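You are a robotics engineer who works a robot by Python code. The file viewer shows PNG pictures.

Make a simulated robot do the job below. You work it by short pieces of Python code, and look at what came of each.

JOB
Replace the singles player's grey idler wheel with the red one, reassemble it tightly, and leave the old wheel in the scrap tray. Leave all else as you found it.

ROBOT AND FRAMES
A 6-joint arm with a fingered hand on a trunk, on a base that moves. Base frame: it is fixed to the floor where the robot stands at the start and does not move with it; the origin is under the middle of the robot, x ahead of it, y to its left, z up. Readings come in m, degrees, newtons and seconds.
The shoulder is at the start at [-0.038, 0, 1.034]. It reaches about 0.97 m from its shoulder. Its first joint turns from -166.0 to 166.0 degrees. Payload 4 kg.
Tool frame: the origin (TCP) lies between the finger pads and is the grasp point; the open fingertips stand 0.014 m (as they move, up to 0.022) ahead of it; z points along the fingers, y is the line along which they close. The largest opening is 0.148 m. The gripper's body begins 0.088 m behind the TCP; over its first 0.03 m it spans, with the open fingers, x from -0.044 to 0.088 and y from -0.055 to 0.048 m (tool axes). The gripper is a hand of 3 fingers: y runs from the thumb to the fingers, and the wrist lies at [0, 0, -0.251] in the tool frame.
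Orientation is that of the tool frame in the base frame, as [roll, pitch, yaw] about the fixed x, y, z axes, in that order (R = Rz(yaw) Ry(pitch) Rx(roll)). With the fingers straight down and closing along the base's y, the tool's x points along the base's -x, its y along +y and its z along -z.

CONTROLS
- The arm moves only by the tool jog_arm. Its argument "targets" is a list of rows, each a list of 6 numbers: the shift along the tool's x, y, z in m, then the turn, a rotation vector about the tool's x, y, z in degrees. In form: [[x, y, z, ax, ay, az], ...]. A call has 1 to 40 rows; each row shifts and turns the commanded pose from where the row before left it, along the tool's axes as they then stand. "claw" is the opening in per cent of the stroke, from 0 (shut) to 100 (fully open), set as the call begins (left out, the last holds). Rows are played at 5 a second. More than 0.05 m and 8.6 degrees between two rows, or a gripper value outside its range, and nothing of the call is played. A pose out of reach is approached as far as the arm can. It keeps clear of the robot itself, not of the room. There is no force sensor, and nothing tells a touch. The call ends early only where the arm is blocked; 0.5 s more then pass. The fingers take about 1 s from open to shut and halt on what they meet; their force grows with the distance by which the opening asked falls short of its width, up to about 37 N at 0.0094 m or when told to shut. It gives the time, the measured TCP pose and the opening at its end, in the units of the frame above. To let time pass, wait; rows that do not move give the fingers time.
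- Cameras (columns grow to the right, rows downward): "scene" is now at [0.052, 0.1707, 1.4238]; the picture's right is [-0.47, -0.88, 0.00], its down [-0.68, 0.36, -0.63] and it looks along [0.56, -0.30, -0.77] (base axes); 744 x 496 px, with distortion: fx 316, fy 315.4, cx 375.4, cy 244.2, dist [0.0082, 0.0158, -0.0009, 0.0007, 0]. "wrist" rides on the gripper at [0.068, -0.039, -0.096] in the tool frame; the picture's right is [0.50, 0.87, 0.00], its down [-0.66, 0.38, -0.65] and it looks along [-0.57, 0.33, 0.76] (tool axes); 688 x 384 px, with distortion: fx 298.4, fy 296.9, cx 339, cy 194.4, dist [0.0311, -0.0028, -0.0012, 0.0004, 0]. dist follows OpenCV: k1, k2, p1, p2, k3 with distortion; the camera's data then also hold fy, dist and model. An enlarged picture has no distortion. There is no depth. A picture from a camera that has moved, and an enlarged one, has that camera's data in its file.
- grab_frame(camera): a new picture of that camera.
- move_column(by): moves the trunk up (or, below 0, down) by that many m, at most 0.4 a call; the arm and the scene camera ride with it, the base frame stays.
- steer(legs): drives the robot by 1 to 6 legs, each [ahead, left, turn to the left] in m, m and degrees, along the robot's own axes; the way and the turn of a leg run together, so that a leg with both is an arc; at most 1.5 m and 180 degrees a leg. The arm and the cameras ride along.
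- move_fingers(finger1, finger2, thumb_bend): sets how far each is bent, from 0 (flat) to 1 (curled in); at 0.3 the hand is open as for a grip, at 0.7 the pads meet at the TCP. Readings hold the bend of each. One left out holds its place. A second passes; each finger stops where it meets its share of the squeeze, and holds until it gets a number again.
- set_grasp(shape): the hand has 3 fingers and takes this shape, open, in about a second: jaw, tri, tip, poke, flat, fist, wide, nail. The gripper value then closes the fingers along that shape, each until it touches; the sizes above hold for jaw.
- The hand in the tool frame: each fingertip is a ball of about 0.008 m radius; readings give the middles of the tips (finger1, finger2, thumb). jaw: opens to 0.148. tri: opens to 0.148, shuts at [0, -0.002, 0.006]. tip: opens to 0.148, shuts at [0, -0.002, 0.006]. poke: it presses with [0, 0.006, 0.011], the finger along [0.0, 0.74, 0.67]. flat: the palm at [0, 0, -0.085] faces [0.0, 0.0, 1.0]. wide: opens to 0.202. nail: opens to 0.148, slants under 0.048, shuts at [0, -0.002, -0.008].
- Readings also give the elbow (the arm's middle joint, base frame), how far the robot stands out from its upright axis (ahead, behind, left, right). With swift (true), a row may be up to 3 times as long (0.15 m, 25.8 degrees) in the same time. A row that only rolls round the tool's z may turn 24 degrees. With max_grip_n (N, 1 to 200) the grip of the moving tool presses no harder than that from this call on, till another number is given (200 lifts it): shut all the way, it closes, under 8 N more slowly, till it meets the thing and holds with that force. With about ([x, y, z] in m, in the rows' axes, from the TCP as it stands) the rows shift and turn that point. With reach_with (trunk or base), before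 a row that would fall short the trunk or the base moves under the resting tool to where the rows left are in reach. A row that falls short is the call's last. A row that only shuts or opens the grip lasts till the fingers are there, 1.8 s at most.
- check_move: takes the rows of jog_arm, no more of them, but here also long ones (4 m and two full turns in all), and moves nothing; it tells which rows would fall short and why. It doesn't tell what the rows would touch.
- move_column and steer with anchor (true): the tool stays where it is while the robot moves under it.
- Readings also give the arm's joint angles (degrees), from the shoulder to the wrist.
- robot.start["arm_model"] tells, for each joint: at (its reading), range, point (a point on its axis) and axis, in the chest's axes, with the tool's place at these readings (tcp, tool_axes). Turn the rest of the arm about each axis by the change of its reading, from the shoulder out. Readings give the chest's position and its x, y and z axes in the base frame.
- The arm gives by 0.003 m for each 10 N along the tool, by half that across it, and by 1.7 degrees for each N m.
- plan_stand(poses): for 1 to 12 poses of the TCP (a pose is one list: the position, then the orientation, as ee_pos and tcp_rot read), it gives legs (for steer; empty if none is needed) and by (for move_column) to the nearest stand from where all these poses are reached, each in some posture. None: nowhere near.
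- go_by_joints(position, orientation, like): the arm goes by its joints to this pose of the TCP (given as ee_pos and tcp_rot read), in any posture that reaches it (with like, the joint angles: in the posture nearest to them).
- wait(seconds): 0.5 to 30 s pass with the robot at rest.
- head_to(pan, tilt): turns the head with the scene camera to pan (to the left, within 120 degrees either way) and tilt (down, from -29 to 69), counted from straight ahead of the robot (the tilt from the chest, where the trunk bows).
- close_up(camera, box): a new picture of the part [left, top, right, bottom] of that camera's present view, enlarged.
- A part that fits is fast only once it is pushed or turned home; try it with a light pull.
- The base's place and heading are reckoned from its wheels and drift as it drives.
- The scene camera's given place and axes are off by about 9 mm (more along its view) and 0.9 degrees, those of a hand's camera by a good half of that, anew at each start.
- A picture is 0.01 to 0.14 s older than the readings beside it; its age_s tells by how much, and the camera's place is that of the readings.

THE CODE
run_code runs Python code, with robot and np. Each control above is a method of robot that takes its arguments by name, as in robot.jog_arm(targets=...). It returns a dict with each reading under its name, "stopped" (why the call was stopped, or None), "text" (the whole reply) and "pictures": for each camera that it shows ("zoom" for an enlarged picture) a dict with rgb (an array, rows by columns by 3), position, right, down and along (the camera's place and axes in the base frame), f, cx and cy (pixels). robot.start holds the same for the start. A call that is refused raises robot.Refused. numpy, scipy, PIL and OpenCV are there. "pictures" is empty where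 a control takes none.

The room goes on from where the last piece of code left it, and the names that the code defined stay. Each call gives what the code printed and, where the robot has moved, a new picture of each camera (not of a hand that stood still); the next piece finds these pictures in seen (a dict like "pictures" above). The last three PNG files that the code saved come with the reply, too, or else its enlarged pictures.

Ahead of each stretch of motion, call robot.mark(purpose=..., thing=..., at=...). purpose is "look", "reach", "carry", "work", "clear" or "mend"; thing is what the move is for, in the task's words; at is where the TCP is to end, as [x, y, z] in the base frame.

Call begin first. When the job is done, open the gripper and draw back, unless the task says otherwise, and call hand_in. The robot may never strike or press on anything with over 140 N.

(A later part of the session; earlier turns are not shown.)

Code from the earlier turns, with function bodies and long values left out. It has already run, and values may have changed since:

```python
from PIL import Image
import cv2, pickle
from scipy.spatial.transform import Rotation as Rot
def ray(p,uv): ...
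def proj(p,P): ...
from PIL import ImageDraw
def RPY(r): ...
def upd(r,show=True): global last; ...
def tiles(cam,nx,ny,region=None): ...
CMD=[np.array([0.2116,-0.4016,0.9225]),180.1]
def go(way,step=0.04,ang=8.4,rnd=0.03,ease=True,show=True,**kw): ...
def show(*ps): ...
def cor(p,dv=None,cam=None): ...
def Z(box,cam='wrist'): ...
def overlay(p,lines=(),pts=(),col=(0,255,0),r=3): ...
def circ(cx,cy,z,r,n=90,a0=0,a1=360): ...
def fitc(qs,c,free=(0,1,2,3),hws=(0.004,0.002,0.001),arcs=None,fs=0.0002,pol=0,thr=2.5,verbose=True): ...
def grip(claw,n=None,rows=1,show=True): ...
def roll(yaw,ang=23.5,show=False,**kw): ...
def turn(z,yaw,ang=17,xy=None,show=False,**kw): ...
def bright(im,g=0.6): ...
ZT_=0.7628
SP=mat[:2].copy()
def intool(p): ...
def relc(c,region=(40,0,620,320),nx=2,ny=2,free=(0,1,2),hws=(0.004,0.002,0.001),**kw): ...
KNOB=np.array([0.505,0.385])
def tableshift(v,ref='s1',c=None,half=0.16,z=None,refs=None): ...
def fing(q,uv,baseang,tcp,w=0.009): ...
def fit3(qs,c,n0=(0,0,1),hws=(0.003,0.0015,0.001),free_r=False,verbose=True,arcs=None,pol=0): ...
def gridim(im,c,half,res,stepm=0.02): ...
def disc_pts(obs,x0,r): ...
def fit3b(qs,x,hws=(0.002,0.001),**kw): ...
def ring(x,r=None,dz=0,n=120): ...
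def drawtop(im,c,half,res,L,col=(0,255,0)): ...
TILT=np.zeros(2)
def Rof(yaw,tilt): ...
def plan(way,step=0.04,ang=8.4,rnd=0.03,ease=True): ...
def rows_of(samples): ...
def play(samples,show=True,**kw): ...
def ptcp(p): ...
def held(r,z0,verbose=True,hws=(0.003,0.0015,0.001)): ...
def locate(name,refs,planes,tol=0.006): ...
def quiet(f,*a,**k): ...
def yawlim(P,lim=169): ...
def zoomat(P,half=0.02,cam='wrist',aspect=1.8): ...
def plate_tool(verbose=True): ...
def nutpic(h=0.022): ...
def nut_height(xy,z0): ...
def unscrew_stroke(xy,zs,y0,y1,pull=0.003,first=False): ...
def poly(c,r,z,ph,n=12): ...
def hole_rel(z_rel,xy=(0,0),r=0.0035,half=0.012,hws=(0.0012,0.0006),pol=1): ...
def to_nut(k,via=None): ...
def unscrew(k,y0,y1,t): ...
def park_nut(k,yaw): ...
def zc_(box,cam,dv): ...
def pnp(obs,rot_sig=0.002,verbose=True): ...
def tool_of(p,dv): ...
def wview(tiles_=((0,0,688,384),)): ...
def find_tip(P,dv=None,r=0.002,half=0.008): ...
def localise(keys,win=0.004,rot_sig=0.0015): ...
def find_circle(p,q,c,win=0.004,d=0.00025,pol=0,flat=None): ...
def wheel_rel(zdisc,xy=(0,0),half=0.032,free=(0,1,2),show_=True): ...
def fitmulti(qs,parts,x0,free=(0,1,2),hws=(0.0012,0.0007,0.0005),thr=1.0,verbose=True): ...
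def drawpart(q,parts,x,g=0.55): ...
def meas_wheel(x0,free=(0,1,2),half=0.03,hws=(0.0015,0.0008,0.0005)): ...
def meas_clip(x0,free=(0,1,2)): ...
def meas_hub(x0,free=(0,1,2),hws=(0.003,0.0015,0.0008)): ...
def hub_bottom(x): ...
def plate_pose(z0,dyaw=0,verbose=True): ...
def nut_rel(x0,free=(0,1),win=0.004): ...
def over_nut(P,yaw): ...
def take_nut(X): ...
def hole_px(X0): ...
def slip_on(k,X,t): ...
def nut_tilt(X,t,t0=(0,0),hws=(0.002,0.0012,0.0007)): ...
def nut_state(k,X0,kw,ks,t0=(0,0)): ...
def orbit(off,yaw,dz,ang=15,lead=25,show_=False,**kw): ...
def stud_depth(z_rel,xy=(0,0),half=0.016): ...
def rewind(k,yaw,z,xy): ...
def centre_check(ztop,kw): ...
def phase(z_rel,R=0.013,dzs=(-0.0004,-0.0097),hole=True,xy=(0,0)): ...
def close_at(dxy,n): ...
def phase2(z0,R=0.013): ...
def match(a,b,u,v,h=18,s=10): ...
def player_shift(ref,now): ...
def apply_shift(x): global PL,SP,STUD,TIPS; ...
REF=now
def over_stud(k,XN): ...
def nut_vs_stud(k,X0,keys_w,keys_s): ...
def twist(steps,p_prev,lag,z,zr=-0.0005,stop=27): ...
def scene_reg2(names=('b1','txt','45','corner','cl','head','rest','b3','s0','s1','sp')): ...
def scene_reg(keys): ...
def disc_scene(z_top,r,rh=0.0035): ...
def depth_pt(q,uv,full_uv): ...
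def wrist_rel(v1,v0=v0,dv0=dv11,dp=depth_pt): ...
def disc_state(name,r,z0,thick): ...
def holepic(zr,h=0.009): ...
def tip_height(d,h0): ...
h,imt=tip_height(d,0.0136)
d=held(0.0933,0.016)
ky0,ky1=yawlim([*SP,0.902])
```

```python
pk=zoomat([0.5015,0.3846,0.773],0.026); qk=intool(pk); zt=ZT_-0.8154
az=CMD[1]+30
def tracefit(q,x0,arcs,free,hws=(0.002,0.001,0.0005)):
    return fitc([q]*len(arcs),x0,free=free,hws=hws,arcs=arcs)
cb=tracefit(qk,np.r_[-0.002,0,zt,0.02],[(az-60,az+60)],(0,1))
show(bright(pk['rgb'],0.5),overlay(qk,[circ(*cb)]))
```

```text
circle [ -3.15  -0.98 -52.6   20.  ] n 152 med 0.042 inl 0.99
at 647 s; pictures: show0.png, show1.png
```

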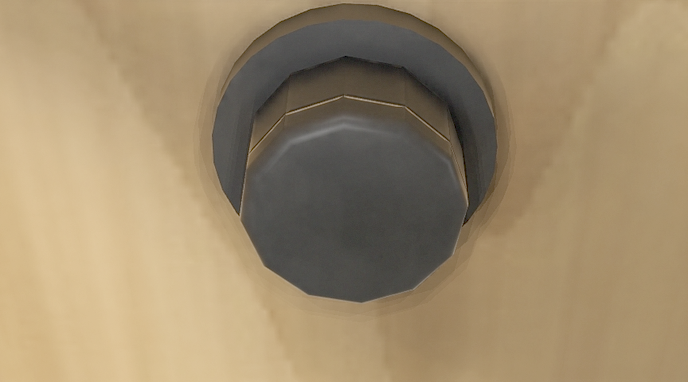

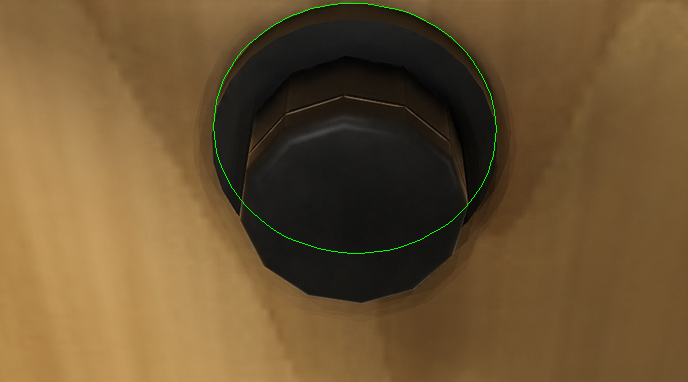

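```python
def rz(uv,q=qk,c=cb):
    o,dr=ray(q,np.array(uv,float)); out=[]
    for z in np.arange(0,0.0241,0.002):
        P=o+dr*(c[2]+z-o[2])/dr[2]; out.append(round(float(np.linalg.norm(P[:2]-c[:2])*1000),2))
    return out
print(np.arange(0,24.1,2))
for n,uv in dict(fl_top=(348,20),base=(346,57),top_near=(345,96),top_nl=(286,114),top_nr=(405,106),far=(361,302),farl=(308,295),farr=(413,289),left=(241,218),right=(468,204),l2=(265,266),r2=(452,255),cap=(347,125)).items(): print(n,rz(uv))
show(bright(pk['rgb'],0.4)[0:320,180:520])
```

```text
[ 0.  2.  4.  6.  8. 10. 12. 14. 16. 18. 20. 22. 24.]
fl_top [17.75, 18.65, 19.55, 20.45, 21.35, 22.25, 23.15, 24.05, 24.96, 25.86, 26.76, 27.66, 28.56]
base [12.55, 13.52, 14.5, 15.47, 16.44, 17.42, 18.39, 19.37, 20.34, 21.32, 22.3, 23.27, 24.25]
top_near [6.85, 7.88, 8.93, 9.97, 11.02, 12.08, 13.13, 14.19, 15.24, 16.3, 17.36, 18.42, 19.48]
top_nl [10.4, 10.7, 11.11, 11.62, 12.2, 12.86, 13.58, 14.34, 15.16, 16.0, 16.88, 17.79, 18.72]
top_nr [8.71, 9.35, 10.07, 10.85, 11.68, 12.55, 13.45, 14.37, 15.32, 16.29, 17.27, 18.26, 19.26]
far [29.62, 28.03, 26.44, 24.85, 23.26, 21.67, 20.08, 18.49, 16.9, 15.31, 13.72, 12.14, 10.55]
farl [29.26, 27.71, 26.16, 24.61, 23.07, 21.53, 20.0, 18.48, 16.96, 15.46, 13.98, 12.52, 11.1]
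farr [28.39, 26.89, 25.39, 23.91, 22.43, 20.97, 19.51, 18.08, 16.67, 15.29, 13.94, 12.64, 11.4]
left [21.96, 20.91, 19.91, 18.95, 18.05, 17.22, 16.46, 15.78, 15.21, 14.74, 14.39, 14.17, 14.08]
right [19.95, 19.08, 18.27, 17.52, 16.84, 16.25, 15.75, 15.34, 15.05, 14.87, 14.81, 14.87, 15.04]
l2 [26.63, 25.25, 23.88, 22.54, 21.21, 19.91, 18.64, 17.41, 16.22, 15.1, 14.04, 13.08, 12.22]
r2 [25.1, 23.83, 22.58, 21.36, 20.17, 19.03, 17.93, 16.88, 15.9, 15.0, 14.2, 13.51, 12.94]
cap [2.49, 3.51, 4.59, 5.68, 6.79, 7.9, 9.02, 10.14, 11.26, 12.39, 13.51, 14.64, 15.76]
at 647 s; pictures: show0.png
```

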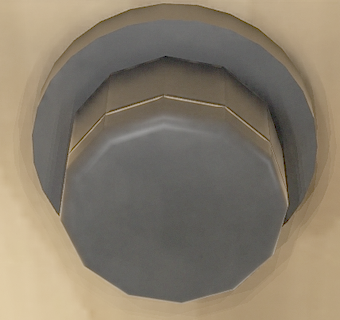

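```python
KP=[(0,0.020,(-22,22)),(0.0155,0.0147,(-22,22)),(0.0184,0.0147,(105,148)),(0.0184,0.0147,(212,255))]
KPfree=[(0,0.020,(-65,65)),(0.0155,0.0147,(-40,40)),(0.0184,0.0147,(105,150)),(0.0184,0.0147,(210,255))]
tg=CMD[0]+cb[:3]+[0.0003,0,0.0205]
go([(tg[0],tg[1],tg[2]+0.018,CMD[1]),(*tg,CMD[1])],step=0.006,rnd=0.004,claw=33)
p=zoomat(CMD[0]+[0,0,-0.009],0.028); q=intool(p)
xk=fitmulti([q],KPfree,np.r_[0,0,-0.0205,0,0],free=(0,1,2),hws=(0.002,0.0012,0.0006)); i1=drawpart(q,KPfree,xk)
r=grip(0,15)
p=zoomat(CMD[0]+[0,0,-0.009],0.028); q=intool(p)
xk2=fitmulti([q],KP,xk,free=(0,1,2),hws=(0.003,0.0015,0.0007)); i2=drawpart(q,KP,xk2)
show(i1,i2)
```

```text
t 649.4 stop None pos [0.5029, 0.3841, 0.784] rot [179.9, 0.0, -126.3] w 0.0521 bend [0.58, 0.58, 0.55] q [-40.8, 42.5, 0.0, 82.5, -9.2, 47.2, -97.1] chest [0.0231, -0.0015, 1.0399]
   err mm [2.8 1.5 1.1] rot err [ 0.06  0.08 -0.49]
part [ -0.81  -0.65 -21.49] tilt [0. 0.] n 100 med 0.077
t 651.0 stop None pos [0.5029, 0.3841, 0.784] rot [179.9, 0.0, -126.3] w 0.0261 bend [0.65, 0.64, 0.62] q [-40.8, 42.5, 0.0, 82.5, -9.2, 47.2, -97.2] chest [0.0231, -0.0015, 1.0399]
   tips [[0.0151, 0.0095, 0.0058], [-0.0172, 0.0089, 0.0059], [0.0001, -0.0221, 0.0065]] err mm [2.8 1.5 1.1]
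part [  2.23  -0.62 -20.43] tilt [0. 0.] n 58 med 0.072
at 651 s; pictures: scene, wrist, show0.png, show1.png
```

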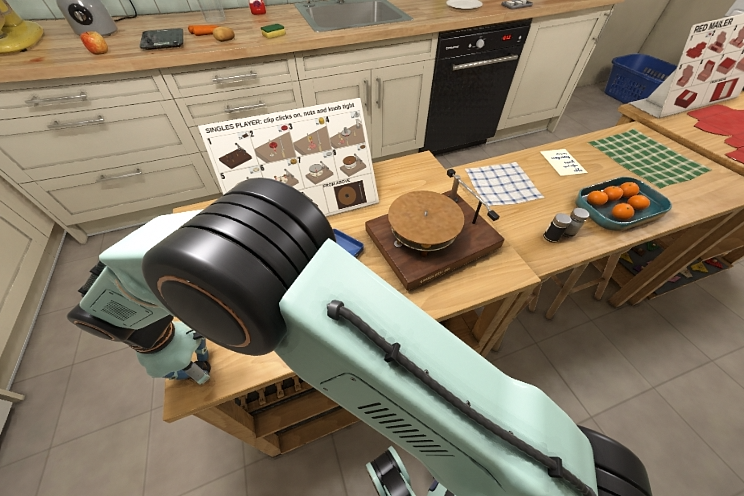

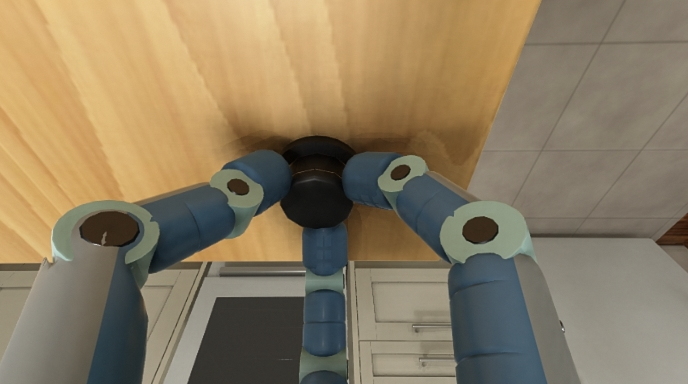

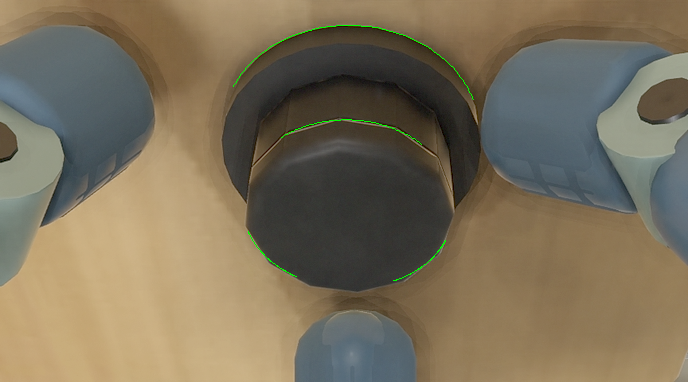

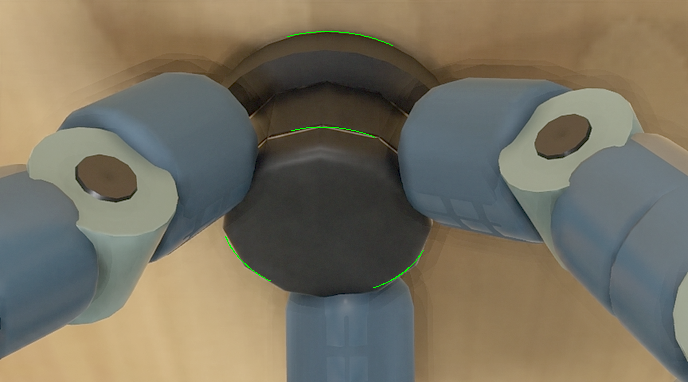

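```python
xy=SP-np.array([0.0022,0.0])-np.array([0.0,0.0015])
robot.mark(purpose='carry',thing='knob',at=[float(xy[0]),float(xy[1]),0.905])
go([(CMD[0][0],CMD[0][1],CMD[0][2]+0.02,CMD[1])],step=0.012,ease=False,show=False)
go([(CMD[0][0]+0.003,CMD[0][1]-0.02,0.90,CMD[1]),(0.555,-0.02,0.955,ky1),(xy[0],xy[1],0.955,ky1),(xy[0],xy[1],0.9235,ky1)],step=0.045,rnd=0.03)
show(bright(zoomat(CMD[0]+[0,0,-0.018],0.035)['rgb'],0.6),bright(zoomat(np.r_[SP,0.905],0.035,'scene')['rgb'],0.6))
```

```text
t 655.7 stop None pos [0.5749, -0.2054, 0.9225] rot [179.9, -0.1, -126.3] w 0.0269 bend [0.65, 0.64, 0.62] q [23.0, 25.3, 0.0, 85.8, 4.8, 59.3, -168.8] chest [0.0231, -0.0015, 1.0399]
   err mm [-1.6  2.6 -1. ] rot err [-0.02  0.14 -0.49]
at 656 s; pictures: scene, wrist, show0.png, show1.png
```

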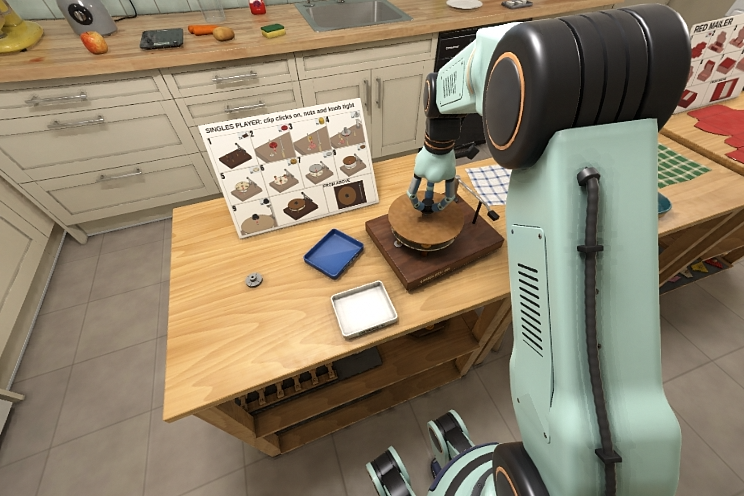

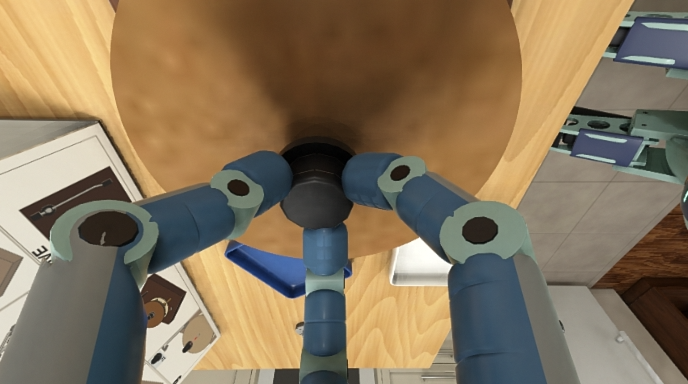

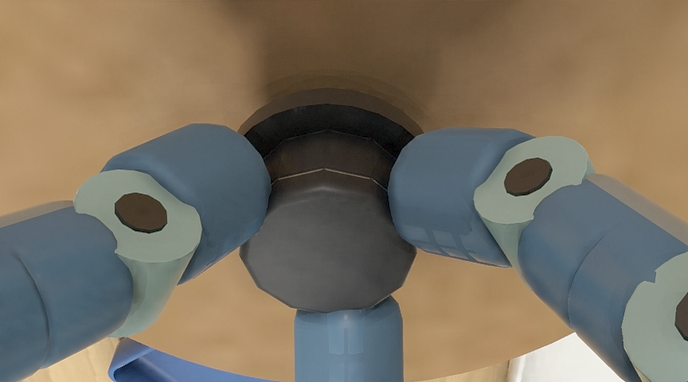

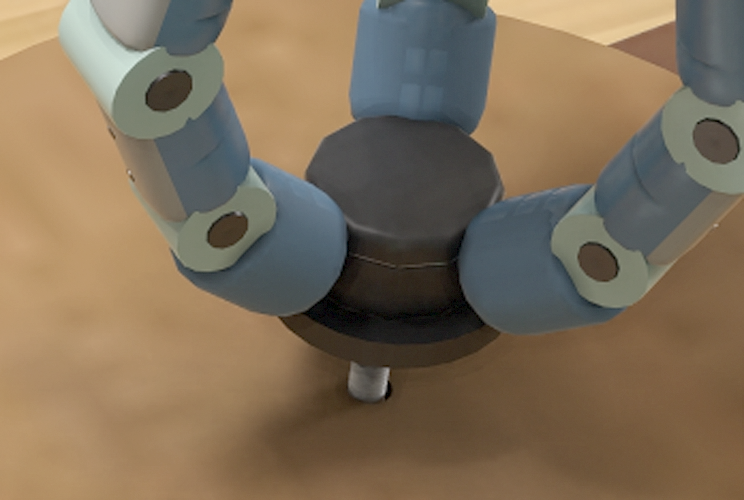

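```python
dvs=scene_reg2()
qs2=[cor(p,dvs,'scene') for p in tiles('scene',2,2,(380,182,476,252))]
MC=fitc(qs2,np.r_[SP,0.8792,0.0933],free=(0,1),hws=(0.002,0.001,0.0006)); print('mat centre - SP',(MC[:2]-SP)*1000)
KP2=[(0,0.020,(-35,35)),(0.0155,0.0147,(-25,25)),(0.0184,0.0147,(105,148)),(0.0184,0.0147,(212,255))]
def knob_state(x0,t0=(0,0)):
    dvs=quiet(scene_reg2)
    c=quiet(relc,MC,region=(0,0,688,300)); t=MC[:3]-c[:3]
    pw=zoomat(CMD[0]+[0,0,-0.009],0.028); qw=intool(pw); qw['position']=qw['position']+t
    ps=zoomat(t+[0,0,-0.01],0.028,'scene'); qs=cor(ps,dvs,'scene')
    x=quiet(fitmulti,[qw,qs],KP2,np.r_[t+x0,t0],free=(0,1,2),hws=(0.002,0.0012))
    x=quiet(fitmulti,[qw,qs],KP2,x,free=(0,1,2,3,4),hws=(0.001,0.0006))
    print('tool-cmd',np.round((t-CMD[0])*1000,2),'bottom z',round(x[2]*1000,2),'in hand',np.round((x[:3]-t)*1000,2),'tilt',np.round(np.degrees(x[3:]),1),'| error',np.round((x[:2]-SP)*1000,2))
    return x,t,np.hstack([drawpart(qw,KP2,x,0.6),drawpart(qs,KP2,x,0.6)[60:442]])
xk,t,im=knob_state(xk2[:3]); show(im)
```

```text
txt [0.1 0.1] 45 [0.2 0.1] corner [-0.1  0.1] cl [-0. -0.] head [ 0.1 -0.1] rest [0.1 0.2] pnp [ 0.55  0.04  0.02  0.01 -0.08 -0.02] res [-0.1 -0.  -0.1  0.   0.1 -0.   0.  -0.   0.1  0.2 -0.  -0.2]
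circle [ 578.2  -207.03  879.2    93.3 ] n 161 med 0.083 inl 0.99
mat centre - SP [-0.514  -0.5085]
tool-cmd [-0.77  0.74  0.29] bottom z 903.15 in hand [  2.75  -0.34 -20.63] tilt [-0.6 -1.4] | error [-0.22 -1.1 ]
at 656 s; pictures: show0.png
```

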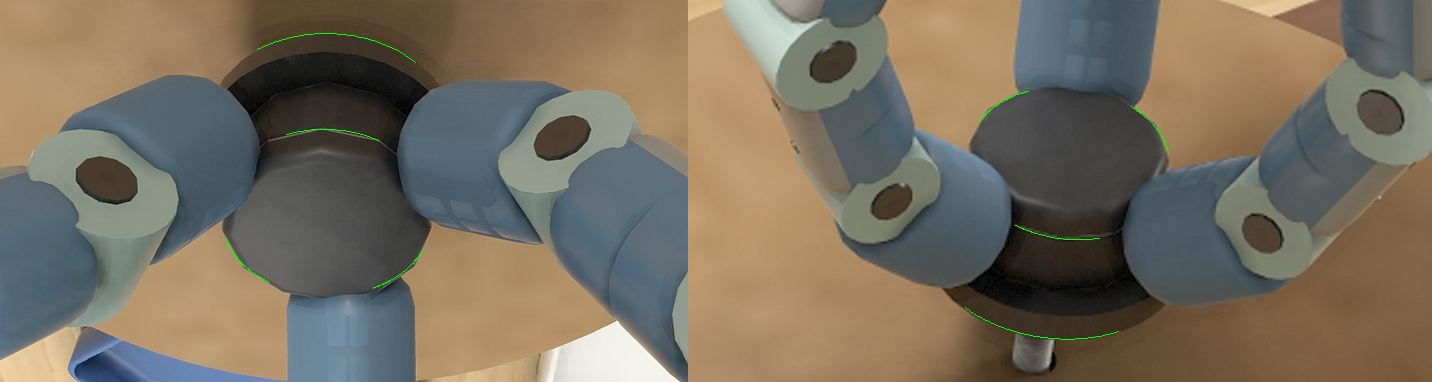

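```python
ps=zoomat(np.r_[SP,0.89],0.02,'scene'); qs=cor(ps,quiet(scene_reg2),'scene')
i0=overlay(dict(qs,rgb=bright(qs['rgb'],0.6)),[circ(*SP,0.8792,0.003),circ(*SP,0.883,0.003),circ(*MC[:3],0.0035)])
e=xk[:2]-SP; XH=xk[:3]-t
go([(CMD[0][0]-e[0],CMD[0][1]-0.7*e[1],CMD[0][2]-(xk[2]-0.8950),CMD[1])],step=0.005)
xk,t,im=knob_state(XH,xk[3:]); show(im,cv2.resize(i0[220:360,280:480],None,fx=3,fy=3,interpolation=cv2.INTER_CUBIC))
```

```text
t 656.4 stop None pos [0.5772, -0.2047, 0.9157] rot [180.0, -0.1, -126.2] w 0.0269 bend [0.65, 0.64, 0.62] q [22.8, 25.8, 0.0, 86.2, 4.7, 58.3, -168.7] chest [0.0232, -0.0015, 1.0399]
   err mm [0.5 2.5 0.4] rot err [-0.08  0.06 -0.39]
tool-cmd [-0.46  1.    1.81] bottom z 896.51 in hand [  2.74  -0.33 -20.65] tilt [-0.7 -1.5] | error [ 0.29 -0.06]
at 656 s; pictures: scene, wrist, show0.png, show1.png
```

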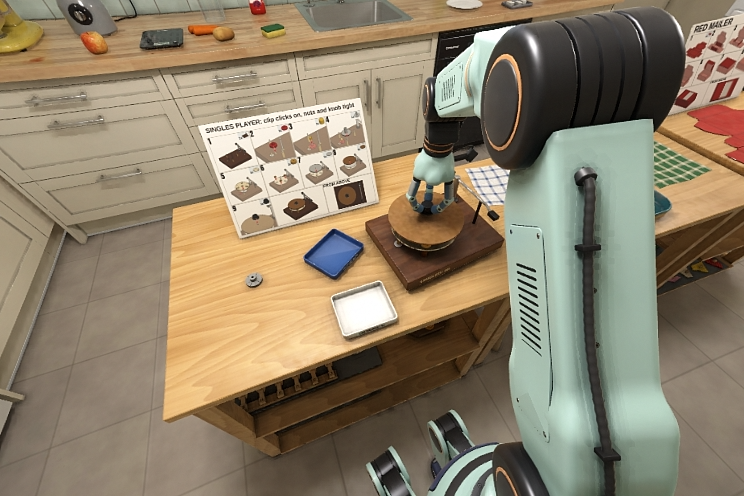

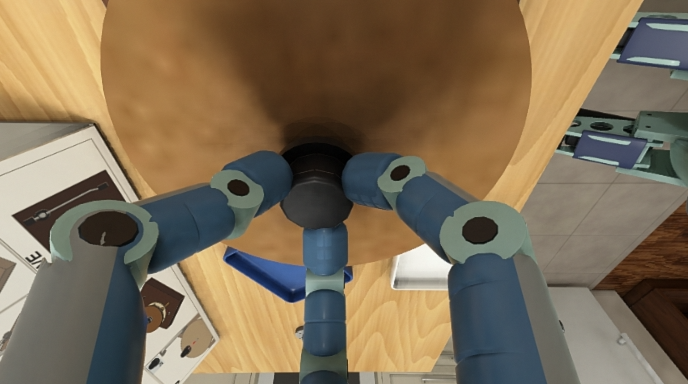

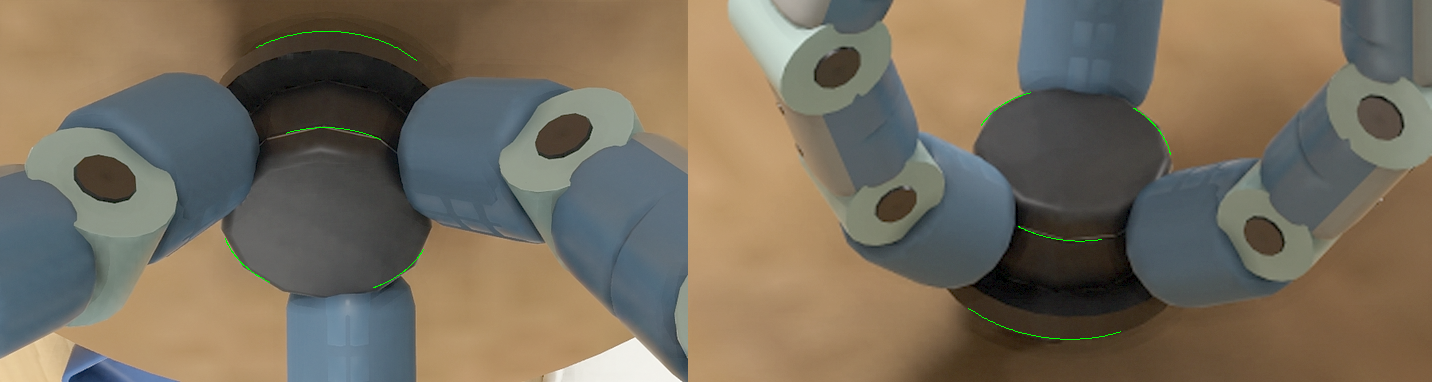

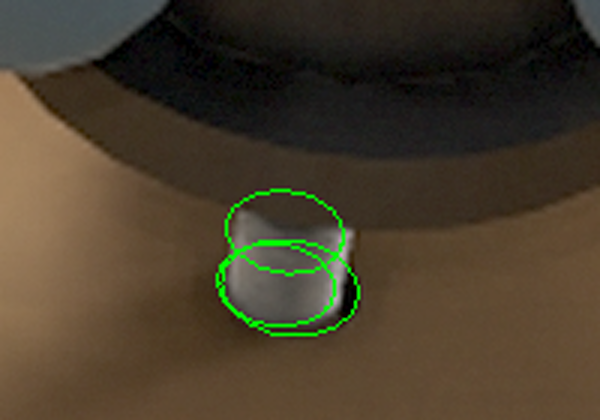

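```python
XH=xk[:3]-t
go([(CMD[0][0]-0.0004,CMD[0][1]-0.0002,CMD[0][2]-0.007,CMD[1])],step=0.003)
xk,t,im=knob_state(XH,xk[3:])
if xk[2]<0.8908 and abs((xk[:3]-t)[2]-XH[2])<0.0006:
    XH=xk[:3]-t
    go([(CMD[0][0],CMD[0][1],CMD[0][2]-(xk[2]-0.8832),CMD[1])],step=0.003)
    xk,t,im=knob_state(XH,xk[3:])
show(im)
```

```text
t 657.7 stop None pos [0.5764, -0.2061, 0.9075] rot [180.0, -0.1, -126.2] w 0.0269 bend [0.65, 0.64, 0.62] q [22.8, 26.3, 0.0, 86.6, 4.8, 57.4, -168.8] chest [0.0231, -0.0015, 1.0399]
   err mm [ 0.1  1.3 -0.8] rot err [-0.08  0.06 -0.39]
tool-cmd [0.08 0.66 1.15] bottom z 888.76 in hand [  2.65  -0.34 -20.74] tilt [-0.9 -1. ] | error [ 0.35 -0.6 ]
t 658.4 stop None pos [0.5751, -0.2053, 0.9029] rot [179.9, -0.1, -126.2] w 0.0269 bend [0.65, 0.64, 0.62] q [22.8, 26.7, 0.0, 87.0, 4.8, 56.7, -168.9] chest [0.023, -0.0015, 1.0399]
   err mm [-1.2  2.1  0.1] rot err [-0.02  0.14 -0.39]
tool-cmd [-0.24  0.76  1.39] bottom z 883.27 in hand [  2.74  -0.14 -20.92] tilt [-0.5 -1. ] | error [ 0.12 -0.31]
at 658 s; pictures: scene, wrist, show0.png
```

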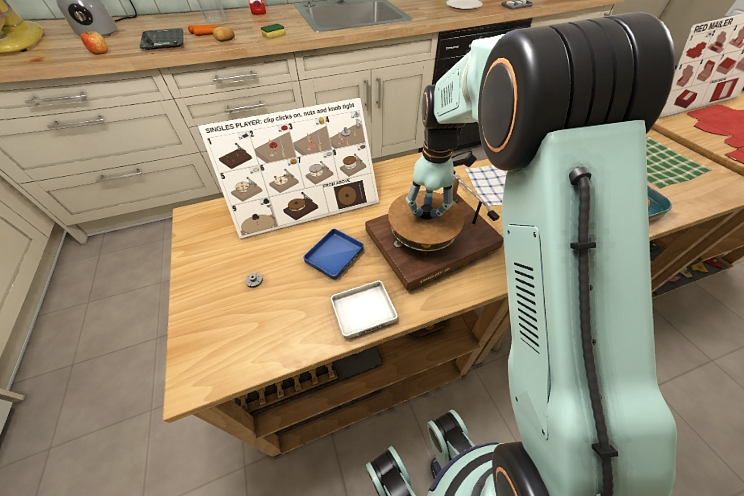

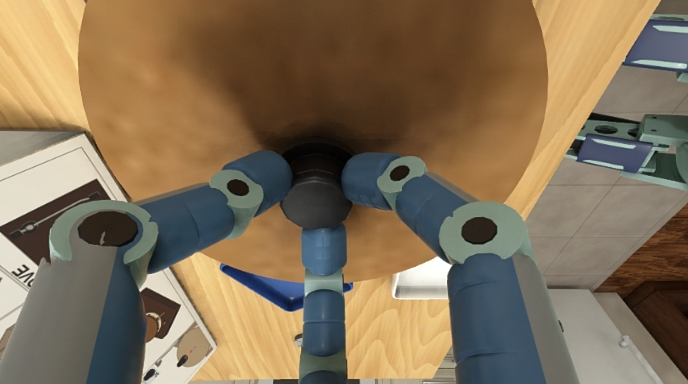

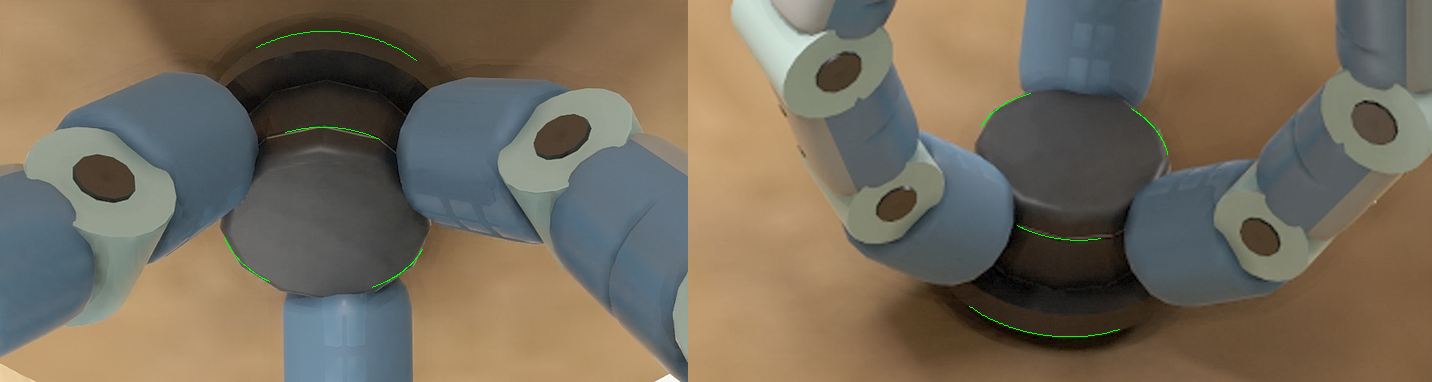

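```python
XH=xk[:3]-t
go([(CMD[0][0],CMD[0][1],CMD[0][2]-0.0018,CMD[1])],step=0.002)
xk,t,im=knob_state(XH,xk[3:])
show(im)
```

```text
t 658.8 stop None pos [0.5754, -0.2052, 0.9027] rot [179.9, -0.1, -126.2] w 0.0269 bend [0.65, 0.64, 0.62] q [22.7, 26.8, 0.0, 86.9, 4.8, 56.7, -168.8] chest [0.0223, -0.0002, 1.0388]
   err mm [-0.9  2.2  1.7] rot err [-0.02  0.14 -0.39]
tool-cmd [-0.51  0.92  2.5 ] bottom z 882.81 in hand [  2.78  -0.08 -20.68] tilt [ 0.1 -1.4] | error [-0.12 -0.1 ]
at 659 s; pictures: scene, wrist, show0.png
```

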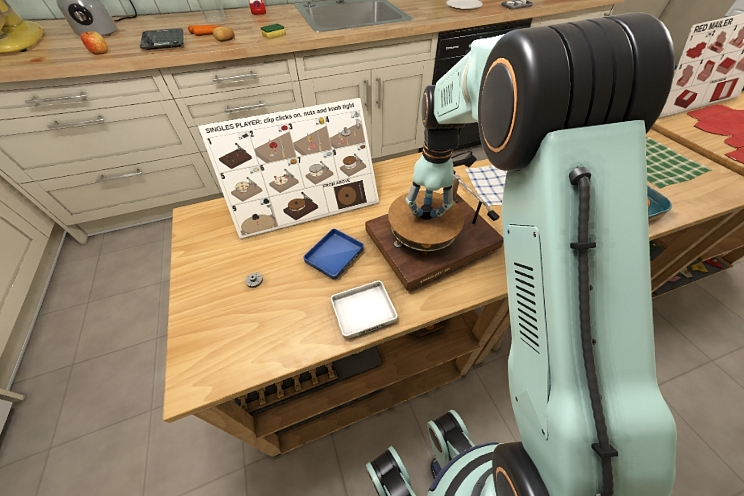

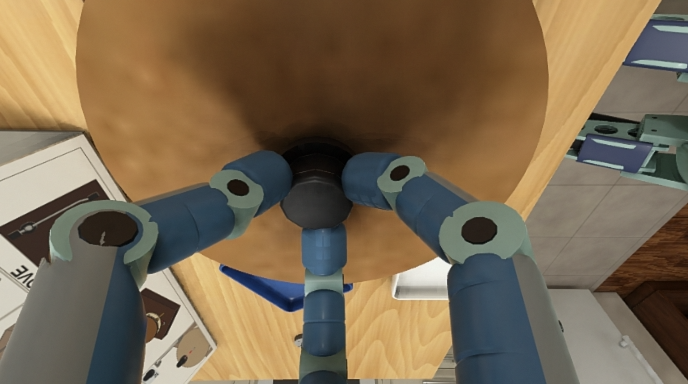

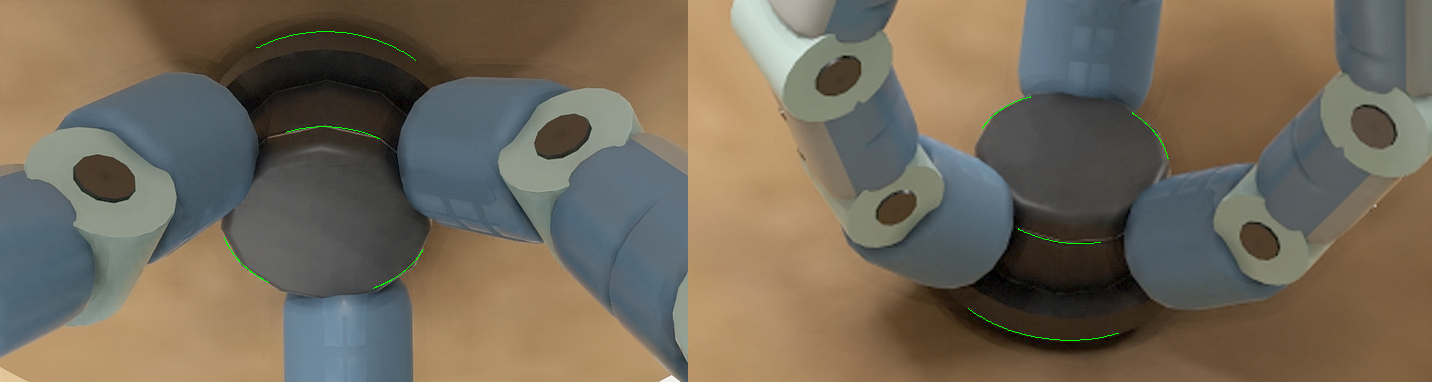

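```python
def phaseK(x):
    """x: knob's bottom centre relative to the TCP"""
    p=zoomat(CMD[0]+[0,0,-0.009],0.024); q=intool(p); X=np.array(x[:3]); az=np.degrees(np.arctan2(*(q['position']-X)[1::-1]))
    g=np.log(cv2.GaussianBlur(p['rgb'].astype(np.float32),(0,0),1.0)+10)
    G=np.sqrt(sum(cv2.Sobel(g[...,k],cv2.CV_32F,1,0)**2+cv2.Sobel(g[...,k],cv2.CV_32F,0,1)**2 for k in range(3))); G=cv2.GaussianBlur(np.minimum(G,0.8),(0,0),0.8)
    def pts(ph,dz,arcs,R=0.015):
        a=np.concatenate([np.arange(a0,a1,1.5) for a0,a1 in arcs]); r=R*np.cos(np.radians(15))/np.cos(np.radians((a-ph)%30-15)); t=np.radians(a+az)
        return proj(q,np.stack([X[0]+r*np.cos(t),X[1]+r*np.sin(t),np.full(len(a),X[2]+dz)],1))
    res=[]; s1=np.array([(u,v) for u in np.arange(-1,1.1,1) for v in np.arange(-6,6.1,1)]); s2=np.array([(u,v) for u in np.arange(-3,3.1,1) for v in np.arange(-3,3.1,1)])
    for ph in np.arange(0,30,0.5):
        tot=0;S=[]
        for dz,arcs,w,s_ in ((0.0155,[(-32,32)],0.7,s1),(0.005,[(-28,28)],0.4,s1),(0.0184,[(100,155)],1,s2),(0.0184,[(205,260)],1,s2)):
            P=pts(ph,dz,arcs); xy_=(s_[:,None]+P[None]).astype(np.float32); v=cv2.remap(G,xy_[...,0],xy_[...,1],cv2.INTER_LINEAR).mean(1); tot+=w*v.max(); S.append(P+s_[v.argmax()])
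        res.append((tot,ph,S))
    best=max(res,key=lambda r:r[0]); im=Image.fromarray(bright(p['rgb'],0.5));d=ImageDraw.Draw(im)
    for P in best[2]:
        for u,v in P: d.point((u,v),fill=(0,255,0))
    return best[1],np.array(im)[:,150:520]
off=(xk[:3]-t)[:2]; cxy=CMD[0][:2]+off; print(cxy-SP); XH=xk[:3]-t
p0,i0=phaseK(XH)
robot.mark(purpose='work',thing='knob',at=[float(cxy[0]),float(cxy[1]),0.899])
r=orbit(off,ky0,-0.0007,show_=True)
xk,t,im=knob_state(np.r_[SP-CMD[0][:2]-[-0.0003,0.0009],XH[2]]); p1,i1=phaseK(xk[:3]-t); print(p0,p1)
show(im,np.hstack([i0,i1]))
```

```text
[ 0.0004 -0.001 ]
t 664.4 stop None pos [0.5757, -0.2066, 0.9018] rot [-179.9, -0.1, -104.2] w 0.0267 bend [0.65, 0.64, 0.61] q [22.8, 26.7, 0.0, 87.2, 4.8, 56.3, 169.2] chest [0.0225, -0.0004, 1.0388]
   err mm [-0.8  1.9  1.5] rot err [-0.12 -0.07 -0.39]
tool-cmd [-0.67  1.61  1.91] bottom z 881.91 in hand [  2.85   0.35 -20.29] tilt [ 0.5 -1.4] | error [-0.03 -0.01]
5.5 7.5
at 664 s; pictures: scene, wrist, show0.png, show1.png
```

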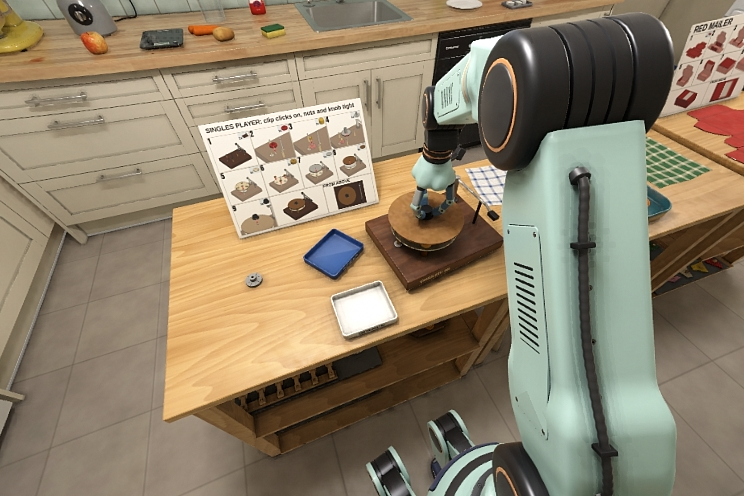

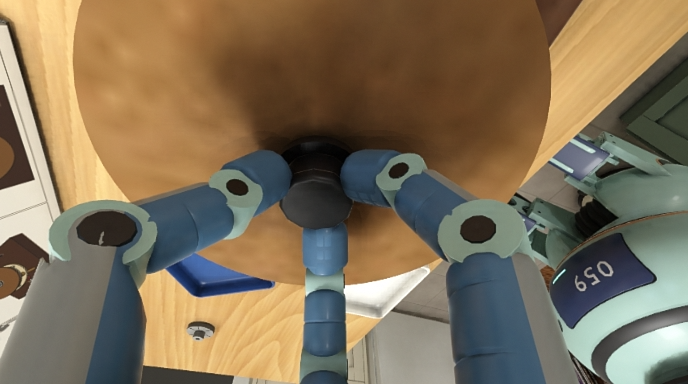

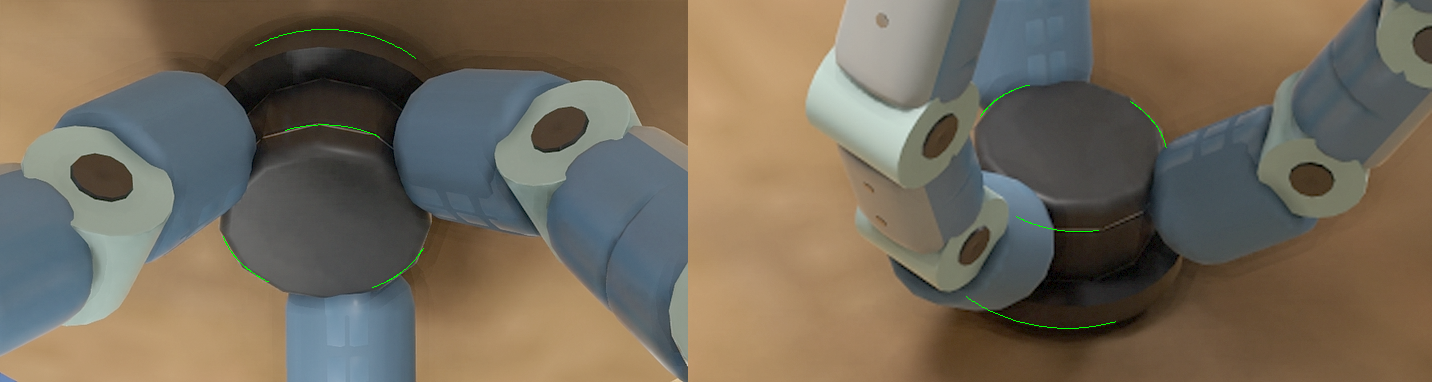

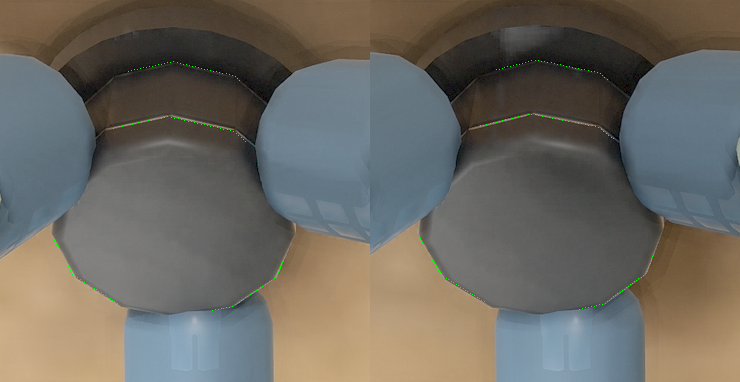

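```python
cxy=SP+np.array([0.0003,-0.0014])
def rewindK(yaw,z):
    go([(*cxy,z,CMD[1])],claw=31,show=False); roll(yaw)
ims=[]
for z in (0.9012,0.9003):
    rewindK(ky1,z); grip(0,12,show=False)
    xk,t,im=knob_state(np.r_[0,0,-0.0205]); pa,ia=phaseK(xk[:3]-t)
    r=orbit(np.zeros(2),ky0,-0.0008,show_=True)
    xk,t,im=knob_state(np.r_[0,0,-0.0205]); pb,ib=phaseK(xk[:3]-t); print(pa,pb); ims+=[ia,ib]
    if r['stopped'] or xk[2]<0.8800: break
now=Z([355,185,515,295],'scene')
show(np.hstack(ims),im,(REF['rgb']//2+now['rgb']//2))
```

```text
tool-cmd [0.51 1.32 1.18] bottom z 881.89 in hand [ -1.02  -0.02 -20.5 ] tilt [-0.1 -0.9] | error [-0.21 -0.1 ]
t 675.9 stop None pos [0.5801, -0.205, 0.9002] rot [-179.9, -0.1, -104.4] w 0.0254 bend [0.63, 0.64, 0.64] q [22.6, 27.1, 0.0, 86.6, 4.9, 56.5, 169.5] chest [0.0246, -0.0009, 1.0387]
   err mm [ 1.1  2.9 -0.2] rot err [-0.12 -0.07 -0.59]
tool-cmd [0.77 1.59 1.  ] bottom z 881.03 in hand [ -1.21  -0.47 -20.37] tilt [ 0.1 -1. ] | error [-0.14 -0.28]
27.0 0.0
tool-cmd [0.16 1.17 1.88] bottom z 880.73 in hand [ -0.55  -0.18 -21.45] tilt [ 0.  -0.7] | error [-0.08 -0.41]
t 687.5 stop None pos [0.5791, -0.2061, 0.9007] rot [179.9, 0.0, -104.3] w 0.0269 bend [0.63, 0.64, 0.63] q [22.7, 27.3, 0.0, 86.3, 4.9, 56.7, 169.4] chest [0.0243, -0.0009, 1.0387]
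   err mm [0.1 1.8 1.2] rot err [ 0.02  0.1  -0.49]
tool-cmd [0.26 1.02 1.34] bottom z 879.8 in hand [ -0.69   0.29 -21.05] tilt [ 0.  -0.4] | error [-0.13 -0.09]
22.0 24.0
at 687 s; pictures: scene, wrist, show0.png, show1.png, show2.png
```

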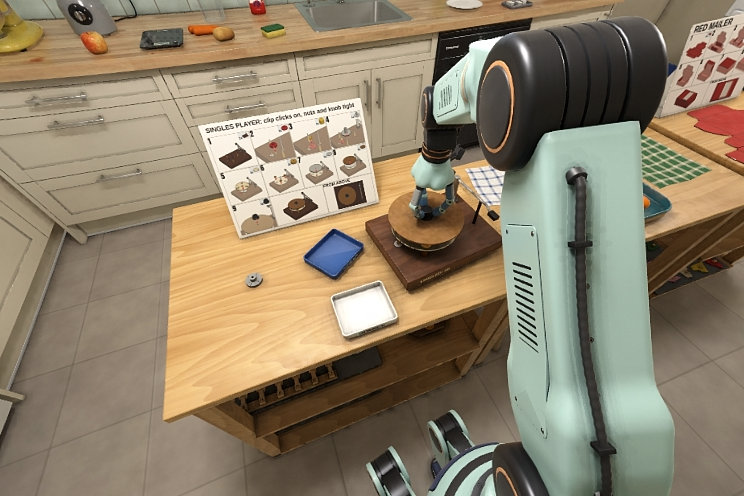

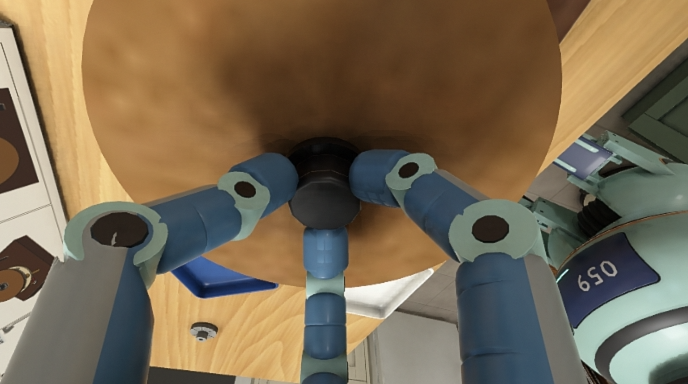

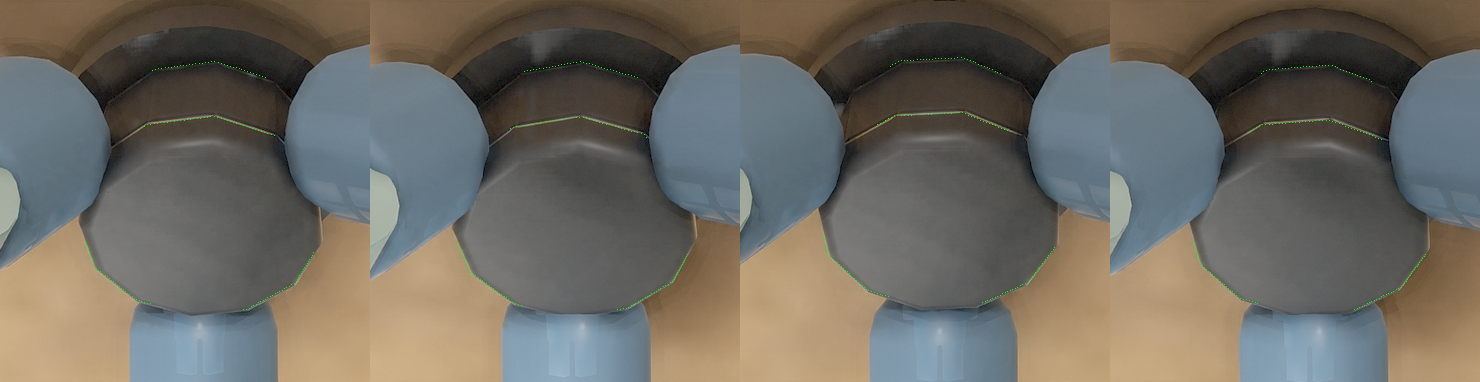

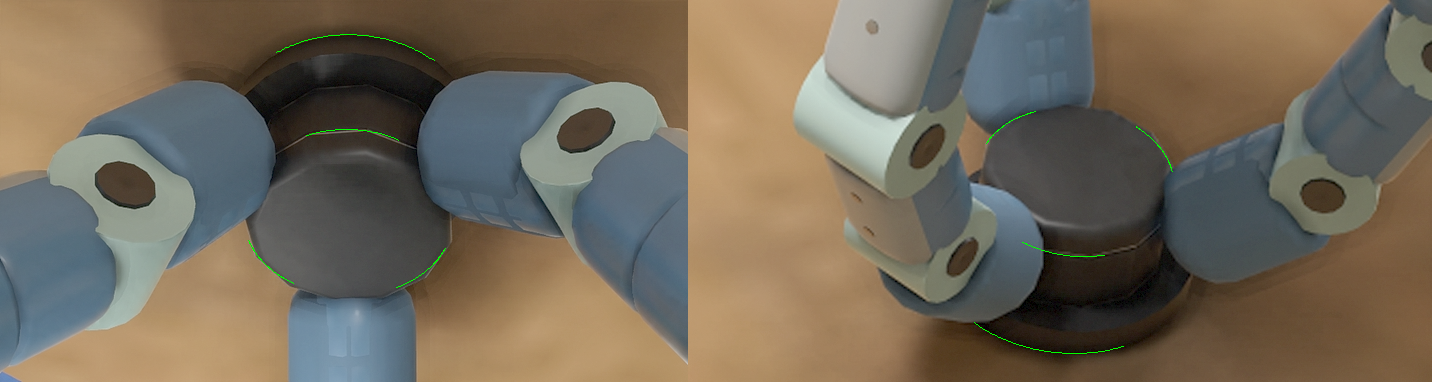

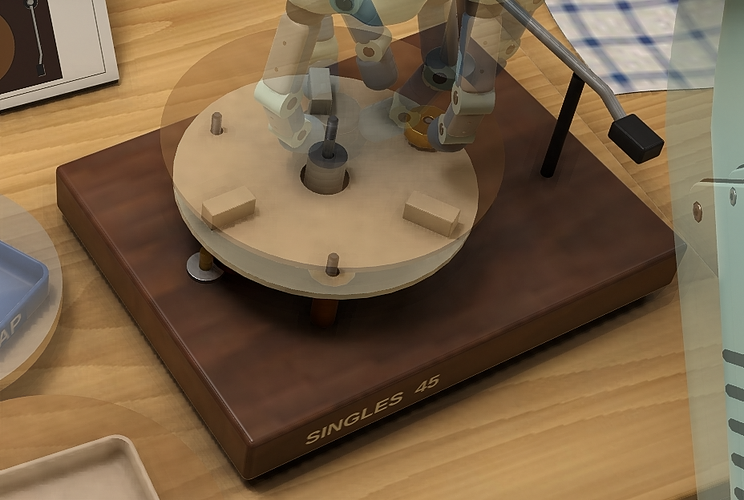

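```python
rewindK(ky0+270,0.8990); r=grip(0,32)
xk,t,im=knob_state(np.r_[0,0,-0.0205]); pa,ia=phaseK(xk[:3]-t); ims=[ia]
def twistK(steps,p_prev,z,stop=0.55):
    for s in steps:
        r=turn(z,CMD[1]-s,ang=12 if s>40 else 7)
        xk,t,im=knob_state(np.r_[0,0,-0.0205]); p,i=phaseK(xk[:3]-t); d=(p-p_prev+6)%30-6; p_prev=p; ims.append(i)
        re=Rot.from_matrix(RPY(r['tcp_rot'])@Rof(CMD[1],TILT).T).as_rotvec(degrees=True)
        print('   step',s,'phase',p,'lag +',d,'rot err',round(re[2],2),'err',np.round((np.array(r['ee_pos'])-CMD[0])*1000,1),'J6',r['joint angles'][-1],'bend',r['bend'])
        if re[2]>=stop or r['stopped']: break
    return p_prev
print(pa); pp=twistK([115,22],pa,0.8989)
now=Z([355,185,515,295],'scene')
show(np.hstack(ims),(REF['rgb']//2+now['rgb']//2))
```

```text
t 692.8 stop None pos [0.5794, -0.2048, 0.8995] rot [179.8, 0.0, 165.9] w 0.027 bend [0.64, 0.64, 0.62] q [22.7, 27.2, 0.0, 86.6, 5.2, 56.5, -101.0] chest [0.0243, -0.0008, 1.0387]
   tips [[0.0169, 0.009, 0.0052], [-0.0167, 0.0095, 0.0051], [-0.0001, -0.0197, 0.0048]] err mm [0.4 3.1 0.5]
tool-cmd [0.06 1.64 1.7 ] bottom z 880.17 in hand [ -0.79   0.02 -20.53] tilt [1.9 0.3] | error [-0.42  0.26]
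24.0
tool-cmd [-0.58  1.11  1.01] bottom z 879.76 in hand [  0.79  -0.25 -20.14] tilt [-2.3 -4. ] | error [ 0.52 -0.54]
   step 115 phase 27.5 lag + 3.5 rot err -0.69 err [-1.6  1.5  1.6] J6 14.7 bend [0.64, 0.65, 0.62]
tool-cmd [-0.87  1.43  0.91] bottom z 879.48 in hand [  0.27  -0.37 -20.33] tilt [-0.5 -0.2] | error [-0.29 -0.34]
   step 22 phase 27.5 lag + 0.0 rot err -0.39 err [-1.8  1.7  1.5] J6 36.6 bend [0.64, 0.65, 0.62]
at 697 s; pictures: scene, wrist, show0.png, show1.png
```

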